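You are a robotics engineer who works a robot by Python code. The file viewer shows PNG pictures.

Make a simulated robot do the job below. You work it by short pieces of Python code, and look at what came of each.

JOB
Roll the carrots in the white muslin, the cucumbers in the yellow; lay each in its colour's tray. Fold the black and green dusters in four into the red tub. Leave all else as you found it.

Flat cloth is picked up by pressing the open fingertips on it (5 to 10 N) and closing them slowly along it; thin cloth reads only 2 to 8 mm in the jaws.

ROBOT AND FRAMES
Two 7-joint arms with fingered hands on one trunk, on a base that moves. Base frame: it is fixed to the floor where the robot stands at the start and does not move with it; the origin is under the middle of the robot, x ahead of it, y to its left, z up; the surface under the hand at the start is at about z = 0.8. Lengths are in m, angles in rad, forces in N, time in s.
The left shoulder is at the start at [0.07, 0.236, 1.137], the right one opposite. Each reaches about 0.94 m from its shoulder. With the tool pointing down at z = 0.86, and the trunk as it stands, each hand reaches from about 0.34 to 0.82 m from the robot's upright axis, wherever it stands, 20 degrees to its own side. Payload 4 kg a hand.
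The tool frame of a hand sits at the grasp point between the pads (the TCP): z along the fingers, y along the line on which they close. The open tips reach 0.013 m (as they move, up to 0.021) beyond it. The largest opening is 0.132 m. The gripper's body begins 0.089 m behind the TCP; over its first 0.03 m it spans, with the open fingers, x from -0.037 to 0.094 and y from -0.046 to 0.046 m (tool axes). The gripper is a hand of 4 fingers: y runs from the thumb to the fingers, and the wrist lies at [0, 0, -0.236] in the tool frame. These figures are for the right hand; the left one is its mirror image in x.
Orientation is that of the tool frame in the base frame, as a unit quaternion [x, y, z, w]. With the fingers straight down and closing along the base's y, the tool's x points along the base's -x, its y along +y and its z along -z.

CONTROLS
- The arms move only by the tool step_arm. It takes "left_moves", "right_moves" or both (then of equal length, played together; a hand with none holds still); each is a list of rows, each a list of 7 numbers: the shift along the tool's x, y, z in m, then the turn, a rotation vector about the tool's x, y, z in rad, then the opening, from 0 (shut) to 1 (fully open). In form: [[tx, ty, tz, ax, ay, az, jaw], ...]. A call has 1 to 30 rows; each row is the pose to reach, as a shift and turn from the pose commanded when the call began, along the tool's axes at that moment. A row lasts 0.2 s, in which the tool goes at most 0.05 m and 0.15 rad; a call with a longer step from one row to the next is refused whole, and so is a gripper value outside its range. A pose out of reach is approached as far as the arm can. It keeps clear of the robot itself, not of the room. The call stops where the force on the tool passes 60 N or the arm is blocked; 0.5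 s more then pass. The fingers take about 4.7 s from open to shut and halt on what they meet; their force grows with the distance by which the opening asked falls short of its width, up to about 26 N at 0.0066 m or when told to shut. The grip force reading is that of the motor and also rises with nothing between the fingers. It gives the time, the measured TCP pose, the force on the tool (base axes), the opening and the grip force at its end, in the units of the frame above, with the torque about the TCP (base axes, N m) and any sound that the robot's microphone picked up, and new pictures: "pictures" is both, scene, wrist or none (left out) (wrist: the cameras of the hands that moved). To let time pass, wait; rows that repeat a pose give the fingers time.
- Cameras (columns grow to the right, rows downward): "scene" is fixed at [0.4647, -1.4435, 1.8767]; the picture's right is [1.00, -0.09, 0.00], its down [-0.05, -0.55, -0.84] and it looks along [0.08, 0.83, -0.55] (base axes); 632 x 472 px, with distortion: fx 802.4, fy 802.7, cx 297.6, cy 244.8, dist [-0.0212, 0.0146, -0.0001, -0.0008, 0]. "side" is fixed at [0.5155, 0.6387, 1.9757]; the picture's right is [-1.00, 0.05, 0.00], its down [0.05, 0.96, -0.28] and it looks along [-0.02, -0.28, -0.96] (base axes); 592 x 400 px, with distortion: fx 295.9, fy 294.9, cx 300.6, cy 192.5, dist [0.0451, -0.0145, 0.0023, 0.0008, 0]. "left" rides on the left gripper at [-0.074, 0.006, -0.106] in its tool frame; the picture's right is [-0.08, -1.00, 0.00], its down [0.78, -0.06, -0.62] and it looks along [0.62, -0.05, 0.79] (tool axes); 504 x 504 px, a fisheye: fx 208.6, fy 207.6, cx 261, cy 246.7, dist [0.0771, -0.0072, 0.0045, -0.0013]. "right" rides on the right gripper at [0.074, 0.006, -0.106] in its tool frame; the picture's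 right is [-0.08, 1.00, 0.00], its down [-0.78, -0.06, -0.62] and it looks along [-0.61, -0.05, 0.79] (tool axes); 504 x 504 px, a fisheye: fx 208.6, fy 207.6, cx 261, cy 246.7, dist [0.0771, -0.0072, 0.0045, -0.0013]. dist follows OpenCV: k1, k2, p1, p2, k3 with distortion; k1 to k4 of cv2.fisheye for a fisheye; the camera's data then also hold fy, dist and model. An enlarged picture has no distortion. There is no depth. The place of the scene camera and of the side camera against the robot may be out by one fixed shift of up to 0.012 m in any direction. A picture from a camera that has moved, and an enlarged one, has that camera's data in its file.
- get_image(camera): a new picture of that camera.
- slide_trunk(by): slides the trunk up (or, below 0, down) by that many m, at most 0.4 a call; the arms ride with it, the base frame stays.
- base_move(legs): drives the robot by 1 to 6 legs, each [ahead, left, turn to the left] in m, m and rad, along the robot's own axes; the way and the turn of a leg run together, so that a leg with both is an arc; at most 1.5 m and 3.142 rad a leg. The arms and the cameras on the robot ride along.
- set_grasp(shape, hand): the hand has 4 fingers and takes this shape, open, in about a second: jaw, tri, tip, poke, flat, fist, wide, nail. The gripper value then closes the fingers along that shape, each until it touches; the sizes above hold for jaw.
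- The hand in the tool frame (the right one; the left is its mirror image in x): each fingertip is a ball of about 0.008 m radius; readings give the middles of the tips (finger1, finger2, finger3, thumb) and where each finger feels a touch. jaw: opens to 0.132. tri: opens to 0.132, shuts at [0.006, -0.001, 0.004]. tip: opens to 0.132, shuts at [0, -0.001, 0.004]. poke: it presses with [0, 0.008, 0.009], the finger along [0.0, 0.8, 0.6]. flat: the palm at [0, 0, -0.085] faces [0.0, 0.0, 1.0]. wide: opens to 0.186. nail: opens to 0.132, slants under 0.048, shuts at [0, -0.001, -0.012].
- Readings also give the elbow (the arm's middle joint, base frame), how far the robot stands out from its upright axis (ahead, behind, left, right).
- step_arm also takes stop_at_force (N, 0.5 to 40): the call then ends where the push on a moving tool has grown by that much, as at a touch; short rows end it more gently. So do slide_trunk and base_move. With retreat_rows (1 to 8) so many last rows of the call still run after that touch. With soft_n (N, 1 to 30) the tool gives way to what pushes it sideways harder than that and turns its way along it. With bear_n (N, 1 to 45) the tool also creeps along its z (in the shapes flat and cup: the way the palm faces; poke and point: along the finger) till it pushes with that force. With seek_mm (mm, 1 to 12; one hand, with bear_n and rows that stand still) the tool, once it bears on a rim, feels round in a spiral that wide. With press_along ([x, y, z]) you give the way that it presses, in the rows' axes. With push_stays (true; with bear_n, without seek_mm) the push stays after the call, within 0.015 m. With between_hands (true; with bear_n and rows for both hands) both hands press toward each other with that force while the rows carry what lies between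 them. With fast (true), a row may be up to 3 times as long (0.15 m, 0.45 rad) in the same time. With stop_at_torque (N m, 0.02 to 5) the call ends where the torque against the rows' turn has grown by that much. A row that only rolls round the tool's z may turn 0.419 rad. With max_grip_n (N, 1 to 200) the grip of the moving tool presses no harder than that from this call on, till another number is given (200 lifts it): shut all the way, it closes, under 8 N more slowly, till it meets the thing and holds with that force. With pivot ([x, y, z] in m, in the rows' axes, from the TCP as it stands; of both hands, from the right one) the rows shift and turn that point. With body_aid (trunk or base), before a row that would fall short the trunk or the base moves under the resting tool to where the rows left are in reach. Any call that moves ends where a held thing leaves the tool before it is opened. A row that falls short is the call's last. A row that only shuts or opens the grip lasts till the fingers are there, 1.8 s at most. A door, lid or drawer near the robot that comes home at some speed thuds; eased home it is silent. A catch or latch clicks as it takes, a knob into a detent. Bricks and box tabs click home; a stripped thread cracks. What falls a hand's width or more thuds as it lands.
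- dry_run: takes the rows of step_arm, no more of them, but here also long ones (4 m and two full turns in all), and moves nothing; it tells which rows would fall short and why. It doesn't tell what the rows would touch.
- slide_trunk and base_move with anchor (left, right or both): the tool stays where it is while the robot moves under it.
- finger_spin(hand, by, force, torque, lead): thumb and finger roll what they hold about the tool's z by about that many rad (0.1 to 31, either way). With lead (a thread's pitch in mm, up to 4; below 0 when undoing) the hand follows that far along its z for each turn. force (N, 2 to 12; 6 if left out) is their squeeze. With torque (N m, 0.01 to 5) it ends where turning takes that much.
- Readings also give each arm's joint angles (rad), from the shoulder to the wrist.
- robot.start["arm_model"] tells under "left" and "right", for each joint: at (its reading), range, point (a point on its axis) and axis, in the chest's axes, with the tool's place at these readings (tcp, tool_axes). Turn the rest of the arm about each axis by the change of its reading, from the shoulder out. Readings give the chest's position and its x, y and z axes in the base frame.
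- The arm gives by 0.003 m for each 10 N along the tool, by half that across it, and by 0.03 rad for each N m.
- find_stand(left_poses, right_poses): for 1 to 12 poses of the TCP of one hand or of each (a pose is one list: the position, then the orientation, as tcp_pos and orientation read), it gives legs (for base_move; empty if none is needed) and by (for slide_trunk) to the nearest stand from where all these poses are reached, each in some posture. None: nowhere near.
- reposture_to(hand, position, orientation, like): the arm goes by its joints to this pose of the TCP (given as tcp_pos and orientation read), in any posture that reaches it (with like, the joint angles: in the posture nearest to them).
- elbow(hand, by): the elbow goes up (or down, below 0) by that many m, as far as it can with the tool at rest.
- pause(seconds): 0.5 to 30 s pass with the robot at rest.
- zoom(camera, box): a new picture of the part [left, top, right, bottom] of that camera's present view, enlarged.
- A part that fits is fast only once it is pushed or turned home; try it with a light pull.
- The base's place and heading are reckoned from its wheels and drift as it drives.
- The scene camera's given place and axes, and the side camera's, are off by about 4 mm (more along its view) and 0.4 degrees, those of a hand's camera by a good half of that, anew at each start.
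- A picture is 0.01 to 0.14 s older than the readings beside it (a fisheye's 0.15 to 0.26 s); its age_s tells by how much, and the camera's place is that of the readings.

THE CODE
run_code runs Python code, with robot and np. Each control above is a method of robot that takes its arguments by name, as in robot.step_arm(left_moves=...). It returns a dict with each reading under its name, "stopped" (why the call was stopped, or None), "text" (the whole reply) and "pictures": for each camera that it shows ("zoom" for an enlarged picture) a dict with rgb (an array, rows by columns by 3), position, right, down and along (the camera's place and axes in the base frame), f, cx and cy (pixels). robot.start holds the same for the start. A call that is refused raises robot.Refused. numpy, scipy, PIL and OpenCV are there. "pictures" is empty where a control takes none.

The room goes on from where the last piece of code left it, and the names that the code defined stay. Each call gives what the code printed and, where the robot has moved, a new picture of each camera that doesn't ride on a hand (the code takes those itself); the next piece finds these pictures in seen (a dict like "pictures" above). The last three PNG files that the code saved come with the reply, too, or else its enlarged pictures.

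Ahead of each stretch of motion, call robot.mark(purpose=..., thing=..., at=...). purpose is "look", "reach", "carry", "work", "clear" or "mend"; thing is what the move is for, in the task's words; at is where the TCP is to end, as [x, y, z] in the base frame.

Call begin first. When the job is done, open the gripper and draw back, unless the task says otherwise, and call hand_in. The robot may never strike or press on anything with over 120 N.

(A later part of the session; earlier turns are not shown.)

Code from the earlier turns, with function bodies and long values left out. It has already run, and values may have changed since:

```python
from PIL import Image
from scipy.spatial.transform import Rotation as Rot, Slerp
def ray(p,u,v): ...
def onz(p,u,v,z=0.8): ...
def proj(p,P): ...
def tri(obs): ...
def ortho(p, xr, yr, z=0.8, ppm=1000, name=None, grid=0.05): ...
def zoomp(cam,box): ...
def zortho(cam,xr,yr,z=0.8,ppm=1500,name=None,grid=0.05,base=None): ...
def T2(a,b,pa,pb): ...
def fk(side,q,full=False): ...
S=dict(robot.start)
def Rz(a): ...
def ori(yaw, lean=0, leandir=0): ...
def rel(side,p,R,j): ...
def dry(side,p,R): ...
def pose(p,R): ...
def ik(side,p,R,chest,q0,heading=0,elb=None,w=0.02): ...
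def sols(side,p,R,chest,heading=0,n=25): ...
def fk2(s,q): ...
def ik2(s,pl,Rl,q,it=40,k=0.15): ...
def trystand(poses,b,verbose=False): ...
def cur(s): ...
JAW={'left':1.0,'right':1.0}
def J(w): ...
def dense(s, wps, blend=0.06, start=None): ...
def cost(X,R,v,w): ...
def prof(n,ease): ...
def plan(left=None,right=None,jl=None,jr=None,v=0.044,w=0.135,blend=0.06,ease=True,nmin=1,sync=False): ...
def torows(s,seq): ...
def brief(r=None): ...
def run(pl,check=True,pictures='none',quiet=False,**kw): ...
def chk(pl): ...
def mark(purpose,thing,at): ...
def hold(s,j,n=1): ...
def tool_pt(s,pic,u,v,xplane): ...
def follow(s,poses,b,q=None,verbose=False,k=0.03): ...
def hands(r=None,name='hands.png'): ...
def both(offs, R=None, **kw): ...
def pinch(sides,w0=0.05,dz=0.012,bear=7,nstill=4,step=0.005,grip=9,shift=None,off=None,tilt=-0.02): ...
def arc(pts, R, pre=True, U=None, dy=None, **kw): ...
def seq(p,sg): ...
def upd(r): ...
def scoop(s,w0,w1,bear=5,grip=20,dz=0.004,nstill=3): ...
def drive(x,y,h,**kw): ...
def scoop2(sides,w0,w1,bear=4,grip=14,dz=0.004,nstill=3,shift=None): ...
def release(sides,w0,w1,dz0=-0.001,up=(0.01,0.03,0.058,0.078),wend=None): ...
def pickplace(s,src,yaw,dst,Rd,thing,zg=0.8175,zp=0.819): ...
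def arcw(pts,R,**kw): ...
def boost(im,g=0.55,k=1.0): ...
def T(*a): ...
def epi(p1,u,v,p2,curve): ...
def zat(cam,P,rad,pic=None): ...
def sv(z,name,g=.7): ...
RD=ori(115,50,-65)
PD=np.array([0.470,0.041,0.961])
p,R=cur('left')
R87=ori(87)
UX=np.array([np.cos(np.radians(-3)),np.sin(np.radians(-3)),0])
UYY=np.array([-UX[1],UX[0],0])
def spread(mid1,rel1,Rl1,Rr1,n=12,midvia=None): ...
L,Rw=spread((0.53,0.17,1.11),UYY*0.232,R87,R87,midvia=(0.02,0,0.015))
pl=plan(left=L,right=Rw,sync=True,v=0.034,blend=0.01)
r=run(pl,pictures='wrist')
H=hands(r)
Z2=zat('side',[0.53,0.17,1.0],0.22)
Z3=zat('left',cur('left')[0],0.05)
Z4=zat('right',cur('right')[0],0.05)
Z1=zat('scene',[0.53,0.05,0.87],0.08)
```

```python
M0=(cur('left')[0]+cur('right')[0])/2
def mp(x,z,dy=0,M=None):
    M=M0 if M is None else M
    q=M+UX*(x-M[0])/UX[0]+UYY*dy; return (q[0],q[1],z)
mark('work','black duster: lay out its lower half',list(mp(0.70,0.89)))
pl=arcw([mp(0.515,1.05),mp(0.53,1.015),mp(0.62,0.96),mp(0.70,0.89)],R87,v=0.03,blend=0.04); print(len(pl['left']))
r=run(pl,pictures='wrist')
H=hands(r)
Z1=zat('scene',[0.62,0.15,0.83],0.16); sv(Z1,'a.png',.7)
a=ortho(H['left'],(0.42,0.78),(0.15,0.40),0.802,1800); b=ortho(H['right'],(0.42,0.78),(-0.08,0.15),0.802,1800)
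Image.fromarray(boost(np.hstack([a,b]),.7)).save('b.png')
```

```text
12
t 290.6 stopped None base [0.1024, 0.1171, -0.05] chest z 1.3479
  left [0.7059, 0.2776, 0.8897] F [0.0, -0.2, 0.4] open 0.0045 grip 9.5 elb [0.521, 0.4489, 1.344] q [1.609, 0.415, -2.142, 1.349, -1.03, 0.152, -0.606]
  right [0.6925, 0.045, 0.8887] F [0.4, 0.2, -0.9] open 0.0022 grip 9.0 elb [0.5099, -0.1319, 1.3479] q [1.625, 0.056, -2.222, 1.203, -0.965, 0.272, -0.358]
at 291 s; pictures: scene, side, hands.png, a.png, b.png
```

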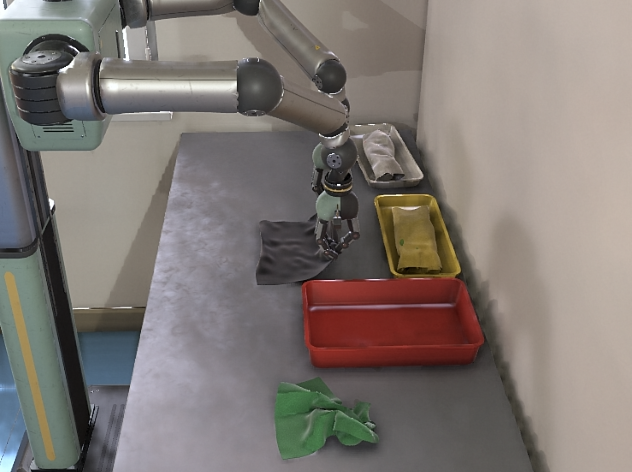

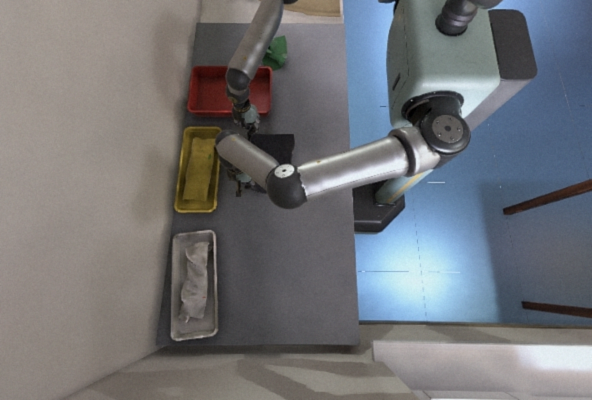

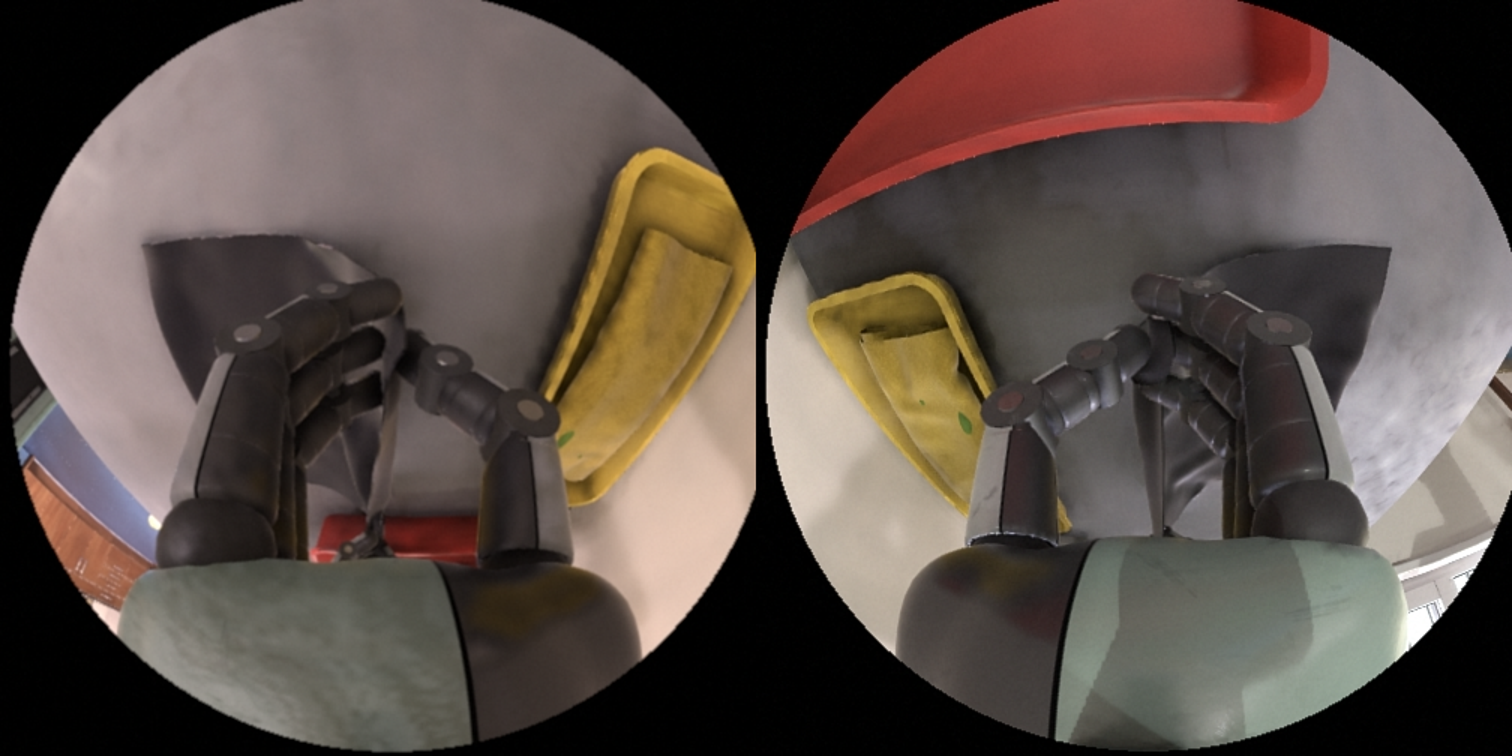

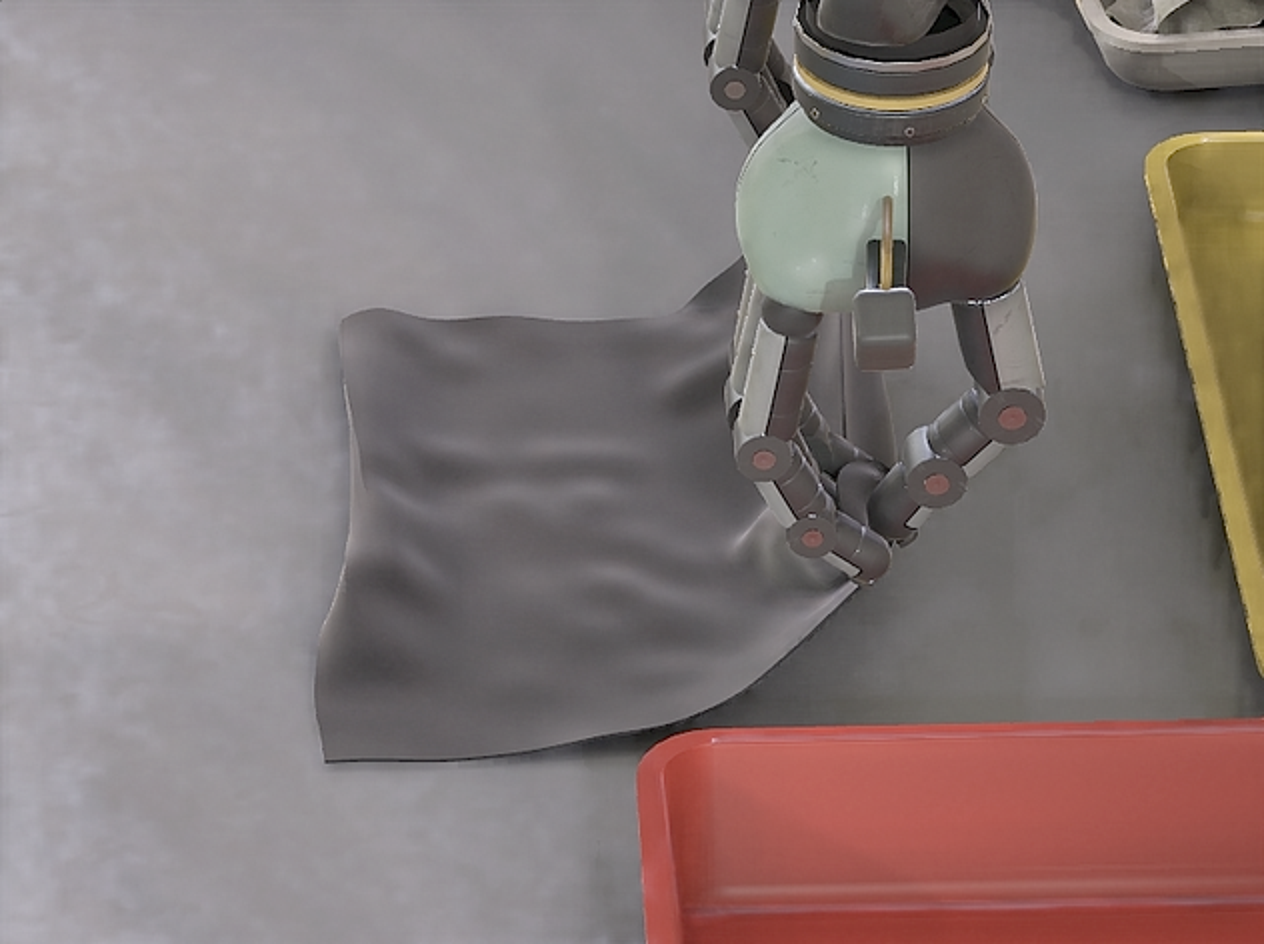

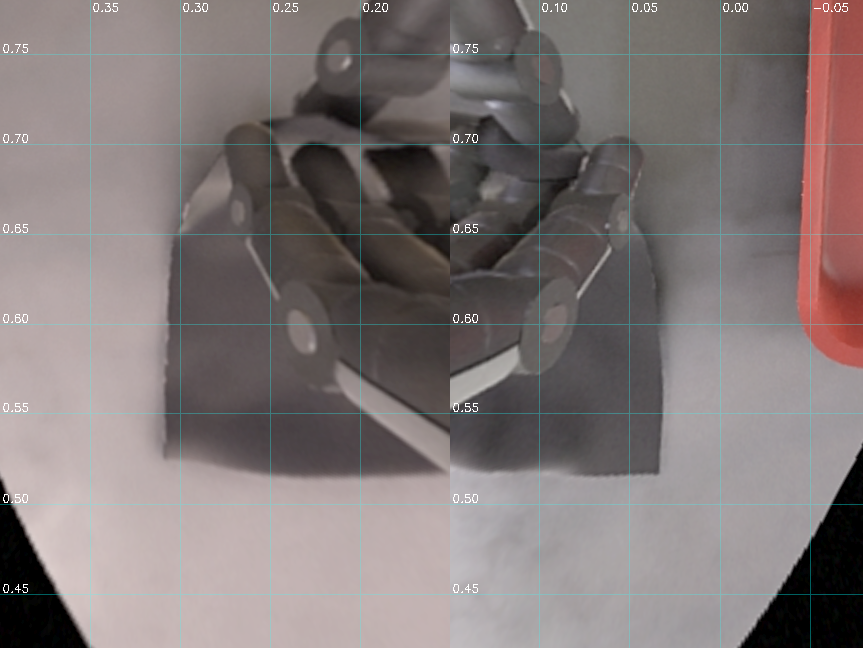

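```python
RL=ori(88,22,-2)
def foldpath(s,end,R1,zs=((0.3,0.888),(0.62,0.868),(0.9,0.84))):
    p,R0=cur(s); sl=Slerp([0,1],Rot.concatenate([R0,R1])); end=np.array(end)
    w=[(np.r_[(p+(end-p)*f)[:2],z],sl(f)) for f,z in zs]; return w+[(end,R1)]
mark('work','black duster: first fold',[0.537,0.171,0.826])
pl=plan(left=foldpath('left',(0.541,0.290,0.826),RL),right=foldpath('right',(0.532,0.054,0.826),RL),sync=True,v=0.026,blend=0.04); print(len(pl['left']))
r=run(pl,pictures='wrist')
H=hands(r)
Z1=zat('scene',[0.57,0.10,0.82],0.09); sv(Z1,'a.png',.7)
Z3=zat('left',cur('left')[0],0.07); Z4=zat('right',cur('right')[0],0.07)
Image.fromarray(boost(np.hstack([Z3['rgb'],Z4['rgb']]),.55)).resize((1764,882),Image.BICUBIC).save('b.png')
```

```text
9
t 293.0 stopped None base [0.1024, 0.1171, -0.05] chest z 1.347
  left [0.5415, 0.2904, 0.8249] F [-0.1, 0.3, 0.6] open 0.0045 grip 9.4 elb [0.4611, 0.5509, 1.27] q [1.351, 0.738, -2.166, 2.08, -0.78, -0.853, -0.435]
  right [0.5321, 0.054, 0.8262] F [-0.2, 0.3, -0.1] open 0.0021 grip 9.4 elb [0.5028, -0.1611, 1.2863] q [1.449, 0.136, -2.236, 1.899, -1.009, -0.709, 0.138]
at 293 s; pictures: scene, side, hands.png, a.png, b.png
```

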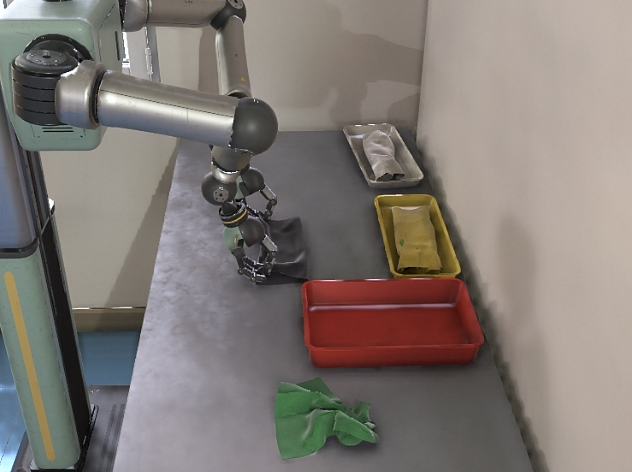

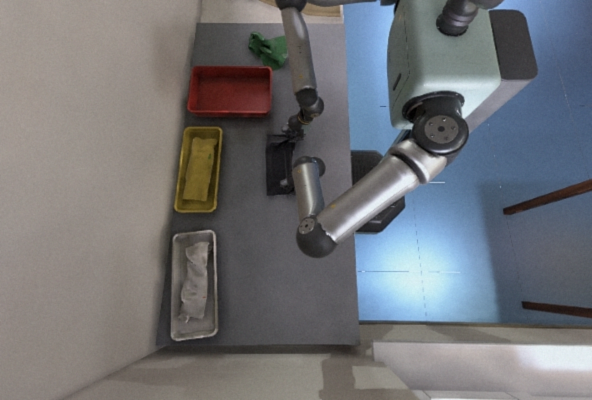

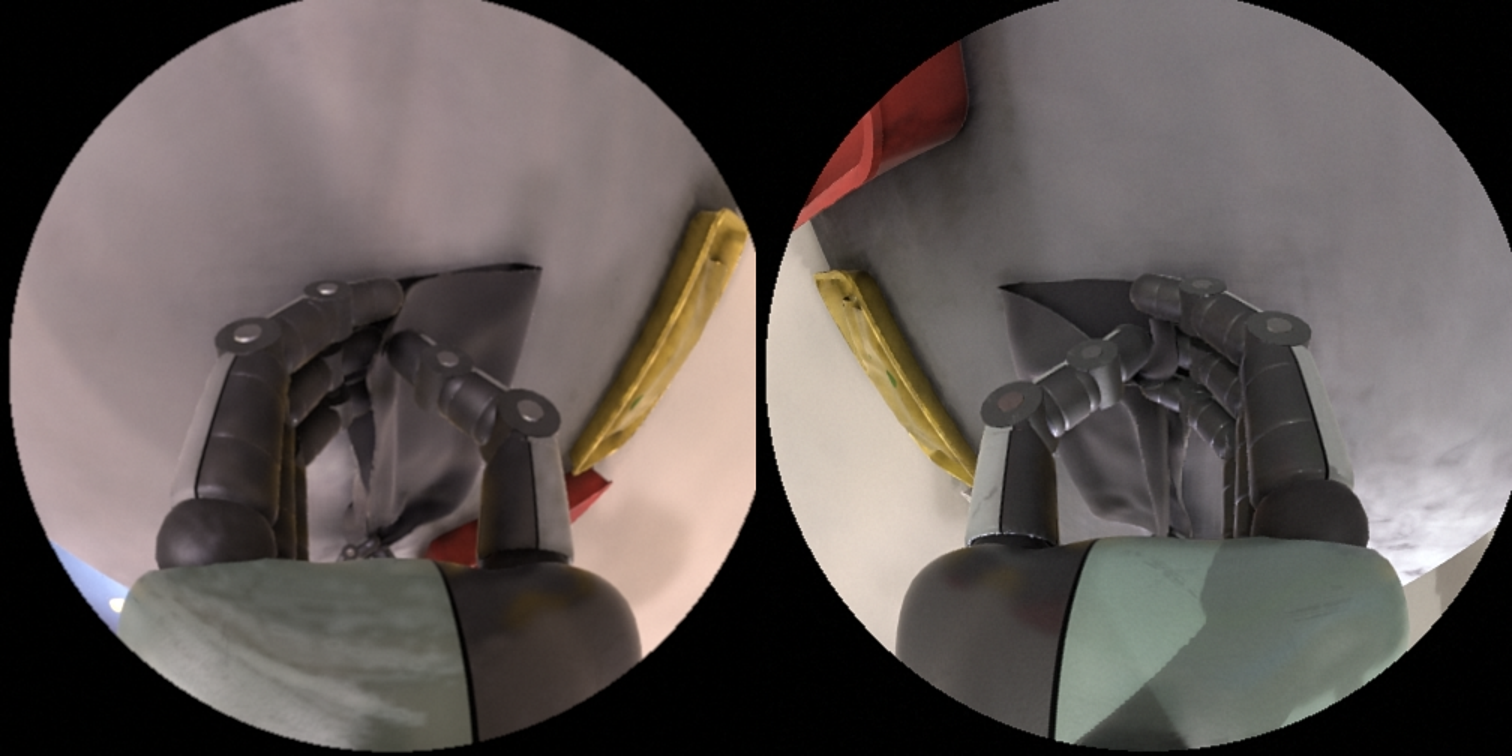

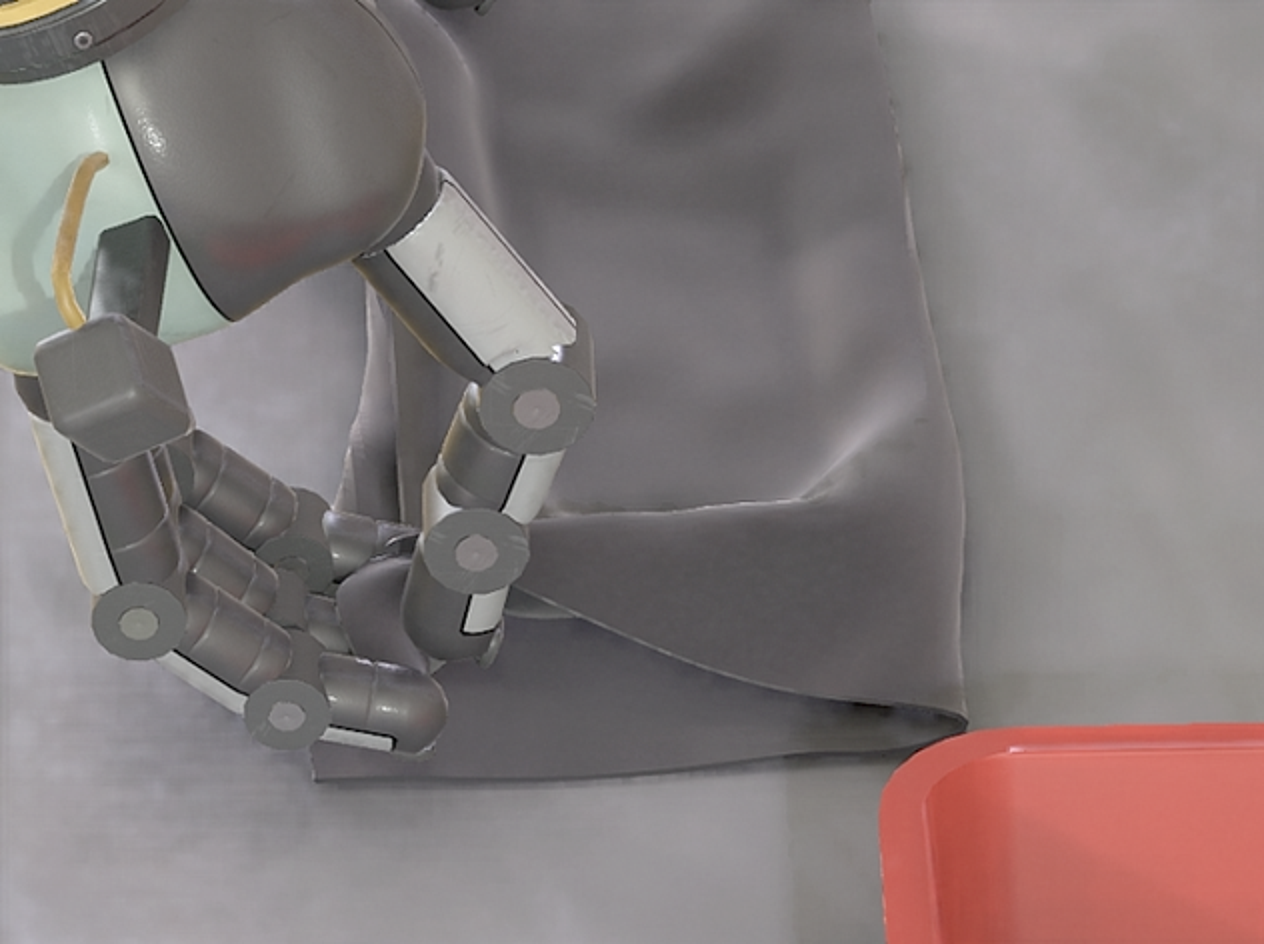

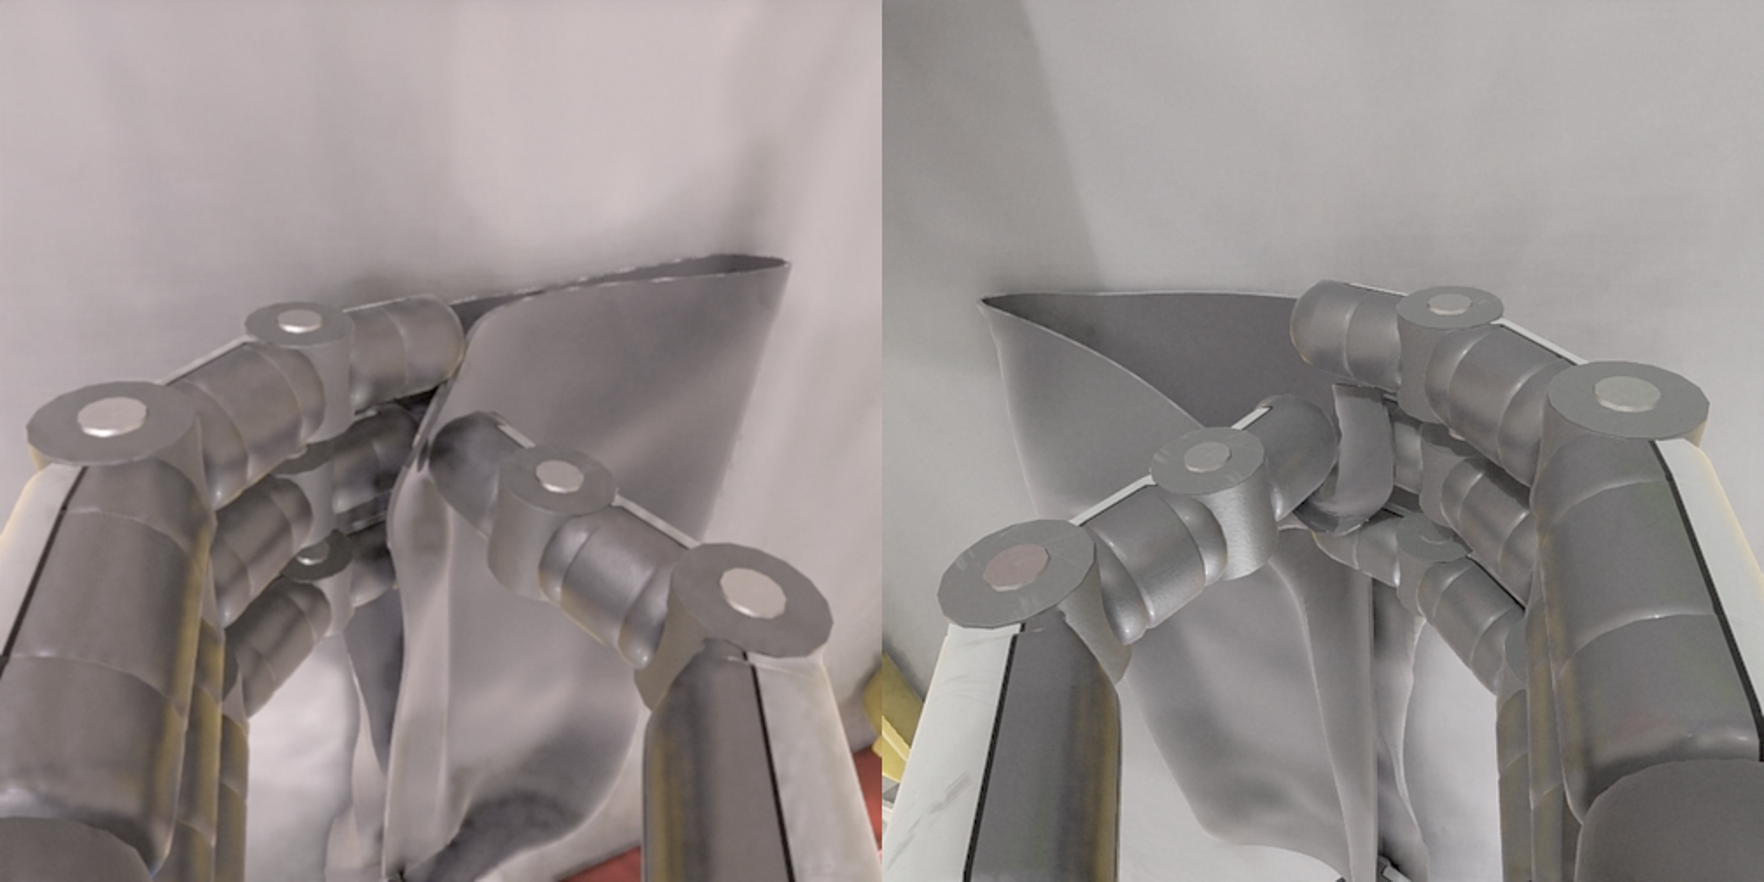

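```python
mark('clear','black duster',[0.50,0.171,0.88])
pl={}
for s,oy in(('left',0.002),('right',-0.008)):
    p,R=cur(s); rows=[]
    for w,dx,f,dz in[(0.005,-0.003,0.3,0),(0.011,-0.006,0.6,0),(0.0165,-0.009,0.9,0.0005),(0.022,-0.012,1,0.001),(0.0275,-0.015,1.2,0.003),(0.033,-0.019,1.5,0.008),(0.038,-0.026,1.8,0.022),(0.043,-0.034,2,0.042),(0.046,-0.038,2,0.055)]:
        rows.append((p+[dx,oy*f,dz],R,J(w)))
    pl[s]=rows
r=run(pl,pictures='wrist')
H=hands(r)
Z1=zat('scene',[0.57,0.15,0.81],0.11); sv(Z1,'a.png',.7)
a=ortho(H['left'],(0.46,0.70),(0.17,0.36),0.805,2500); b=ortho(H['right'],(0.46,0.70),(-0.02,0.17),0.805,2500)
Image.fromarray(boost(np.hstack([a,b]),.7)).save('b.png')
```

```text
t 295.3 stopped None base [0.1024, 0.1171, -0.05] chest z 1.3469
  left [0.5029, 0.2944, 0.8802] F [-0.2, 0.4, 0.4] open 0.0433 grip 0.0 elb [0.4601, 0.5588, 1.2911] q [1.419, 0.77, -2.121, 2.3, -1.052, -0.894, -0.159]
  right [0.4947, 0.038, 0.8812] F [0.0, -0.1, 0.0] open 0.0414 grip 0.1 elb [0.5059, -0.168, 1.3148] q [1.531, 0.162, -2.18, 2.135, -1.211, -0.716, 0.384]
at 295 s; pictures: scene, side, hands.png, a.png, b.png
```

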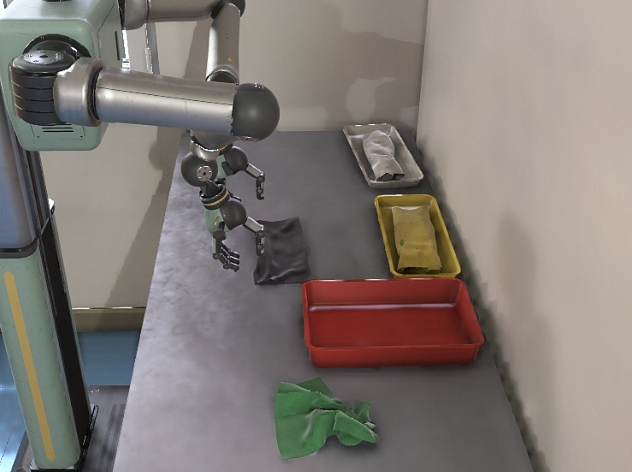

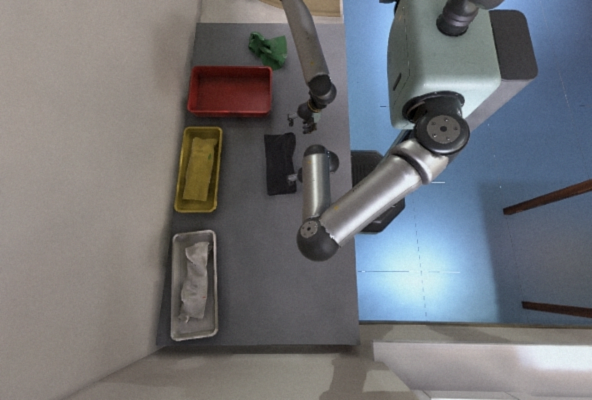

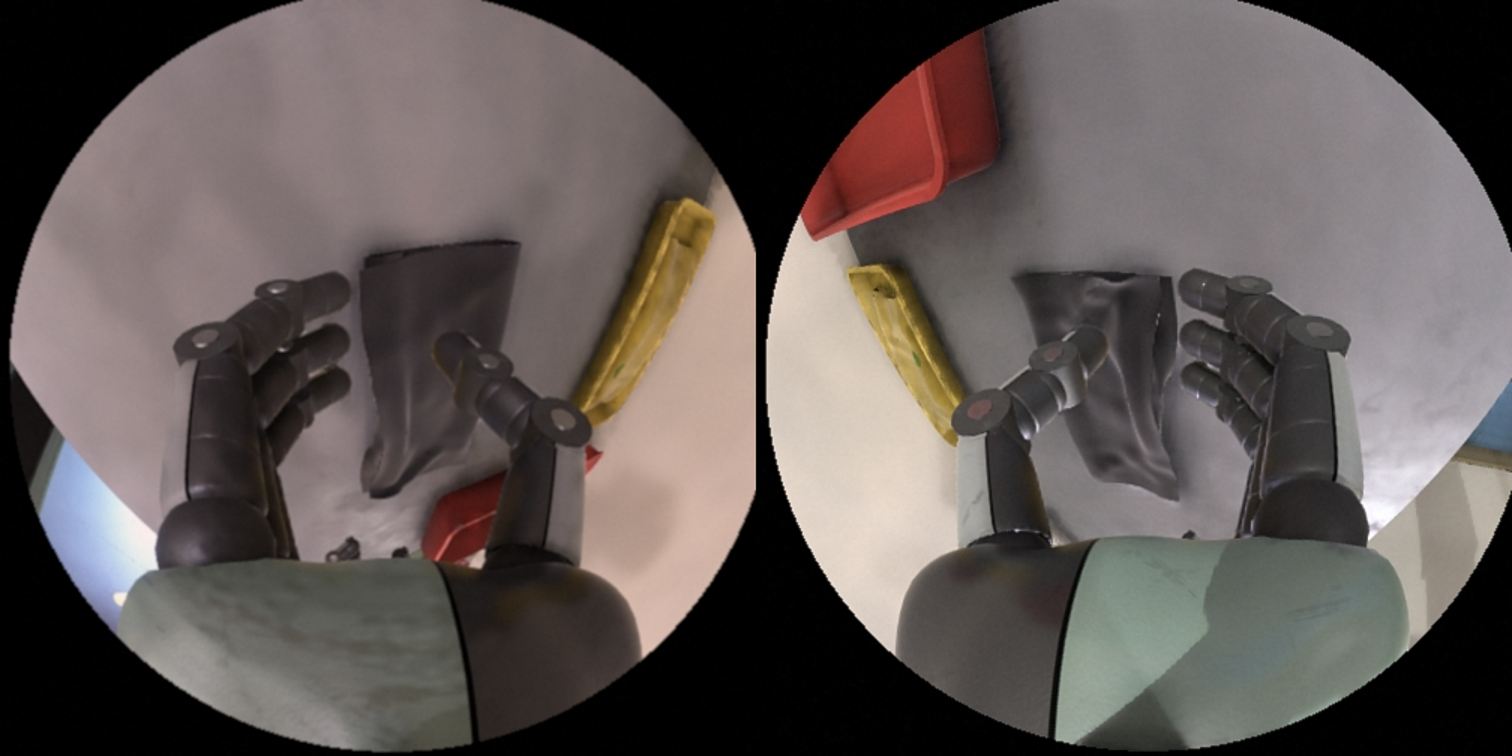

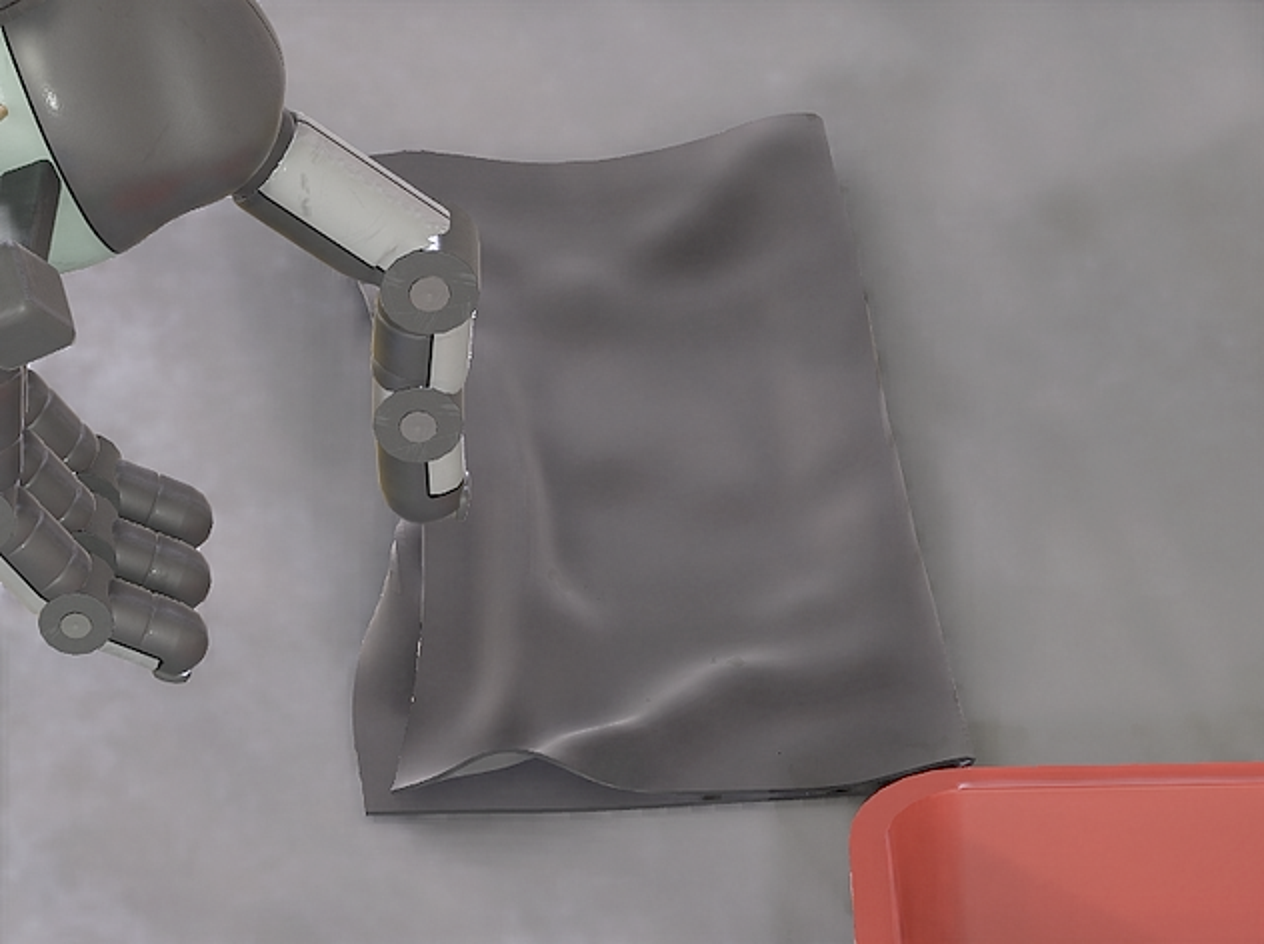

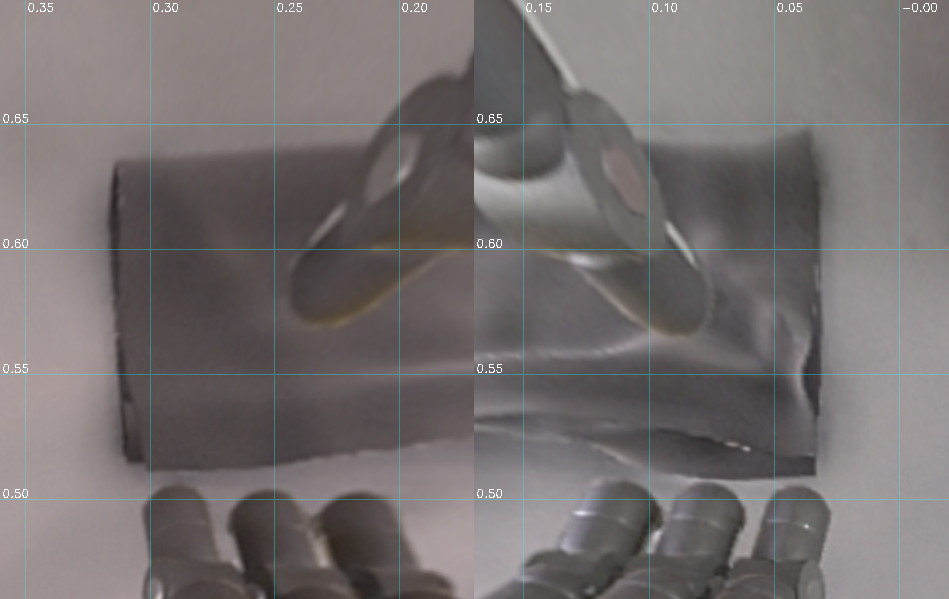

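```python
RP=ori(1)
tgt=(0.579,0.173,0.834)
mark('reach','black duster: middle line',list(tgt))
j0=JAW['right']
pl=plan(right=[((0.55,0.13,0.885),ori(25,6,0)),((0.577,0.170,0.865),RP),(tgt,RP)],jr=lambda f:j0+(J(0.058)-j0)*min(1,f*1.5),blend=0.04); print(len(pl['right']))
r=run(pl,pictures='wrist')
PR=r['pictures']['right']; sv(PR,'a.png',.6)
PL=robot.get_image(camera='left')['pictures']['left']
ortho(PR,(0.46,0.70),(0.0,0.35),0.806,2500,'b.png')
print(S['right_fingertips'])
```

```text
14
t 298.6 stopped None base [0.1024, 0.1171, -0.05] chest z 1.3469
  left [0.5029, 0.2945, 0.8798] F [-0.3, 0.5, 0.6] open 0.0451 grip 0.0 elb [0.461, 0.5581, 1.29] q [1.419, 0.766, -2.121, 2.299, -1.056, -0.895, -0.154]
  right [0.5793, 0.1732, 0.8347] F [-0.1, 0.1, -0.5] open 0.0569 grip 0.0 elb [0.4959, -0.0768, 1.2548] q [1.33, -0.087, -1.904, 1.236, -1.199, -0.124, 1.269]
[[0.0232, 0.0369, 0.0057], [0.0007, 0.0359, 0.0049], [-0.023, 0.0358, 0.0049], [0.0002, -0.0381, 0.0039]]
at 299 s; pictures: scene, side, a.png, b.png
```

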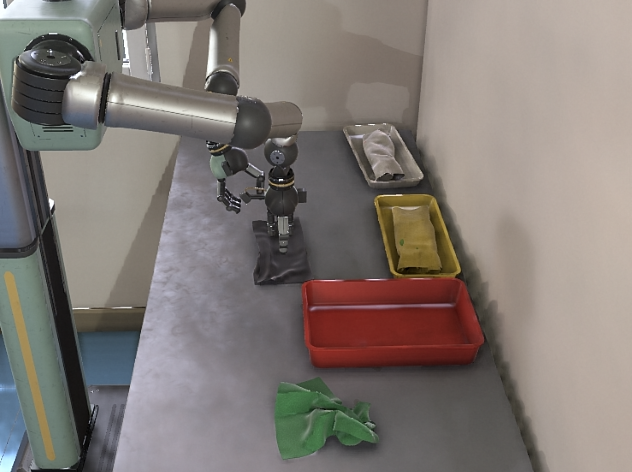

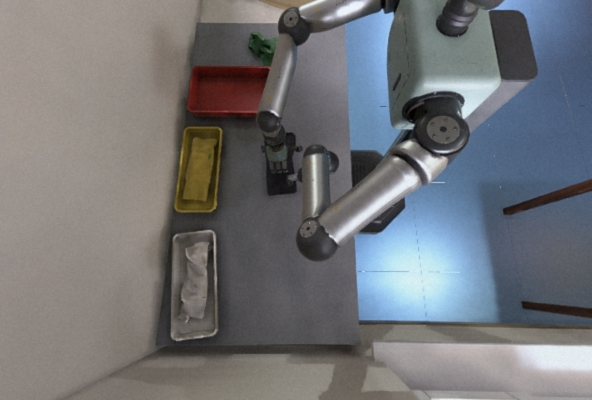

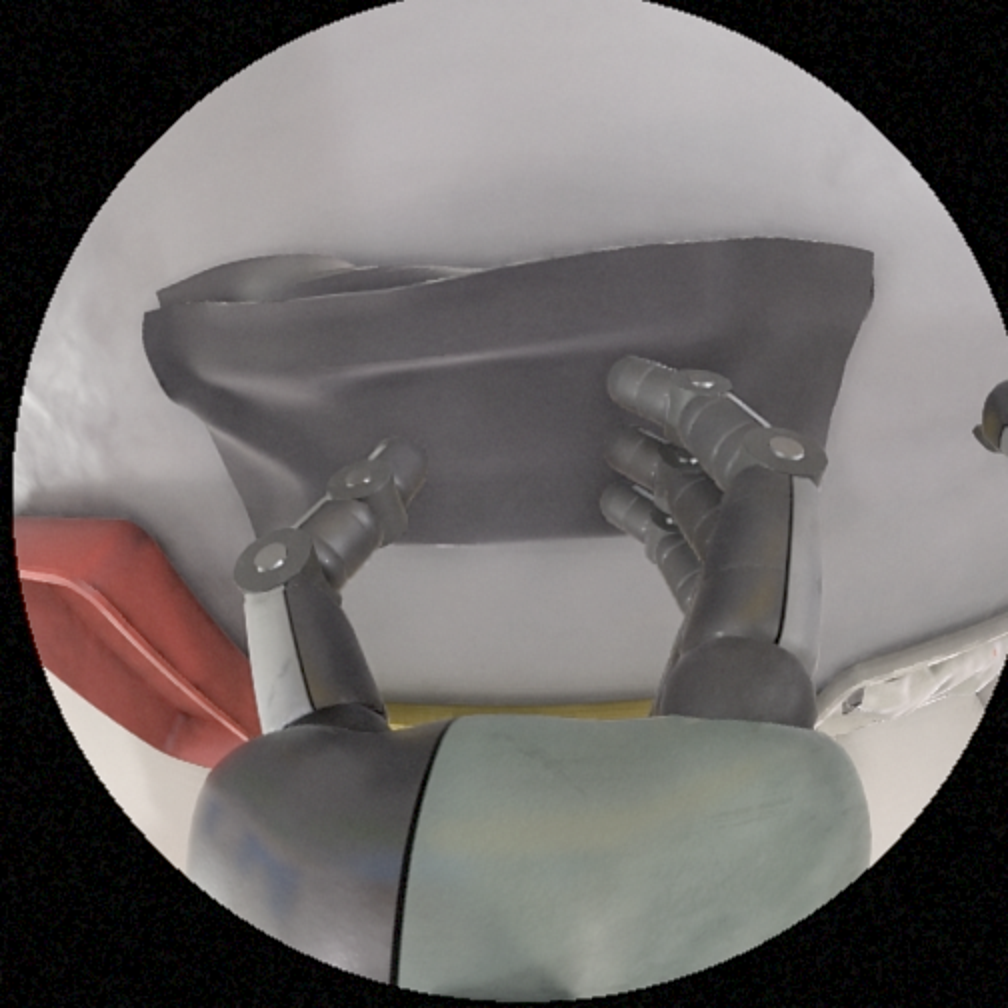

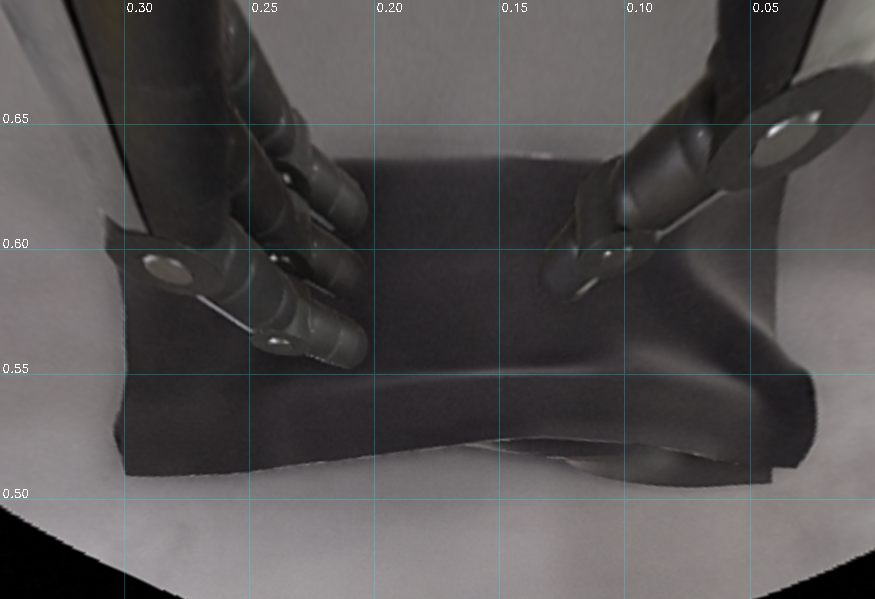

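```python
mark('work','black duster: pinch the middle line',[0.575,0.16,0.818])
r=pinch(['right'],w0=0.057,dz=0.015,bear=8,shift={'right':-0.012},off={'right':(0.003,0.0)})
PR=r['pictures']['right']; sv(PR,'a.png',.6)
Z4=zat('right',cur('right')[0]+[-0.02,0,0],0.07); sv(Z4,'b.png',.55)
Z1=zat('scene',[0.57,0.15,0.81],0.11); sv(Z1,'c.png',.7)
```

```text
t 302.5 stopped None base [0.1024, 0.1171, -0.05] chest z 1.3471
  left [0.5027, 0.2946, 0.8799] F [-0.2, 0.5, 0.6] open 0.0451 grip 0.0 elb [0.4599, 0.558, 1.2901] q [1.419, 0.766, -2.121, 2.297, -1.054, -0.894, -0.157]
  right [0.5762, 0.1634, 0.8151] F [-0.3, 1.9, 7.6] open 0.0133 grip 8.7 elb [0.4929, -0.0921, 1.243] q [1.295, -0.045, -1.916, 1.251, -1.145, -0.152, 1.236]
right [[0.0229, 0.0116, 0.0039], [-0.0005, 0.0121, 0.0035], [-0.023, 0.0115, 0.0039], [0.0001, -0.0104, 0.0007]]
at 302 s; pictures: scene, side, a.png, b.png, c.png
```

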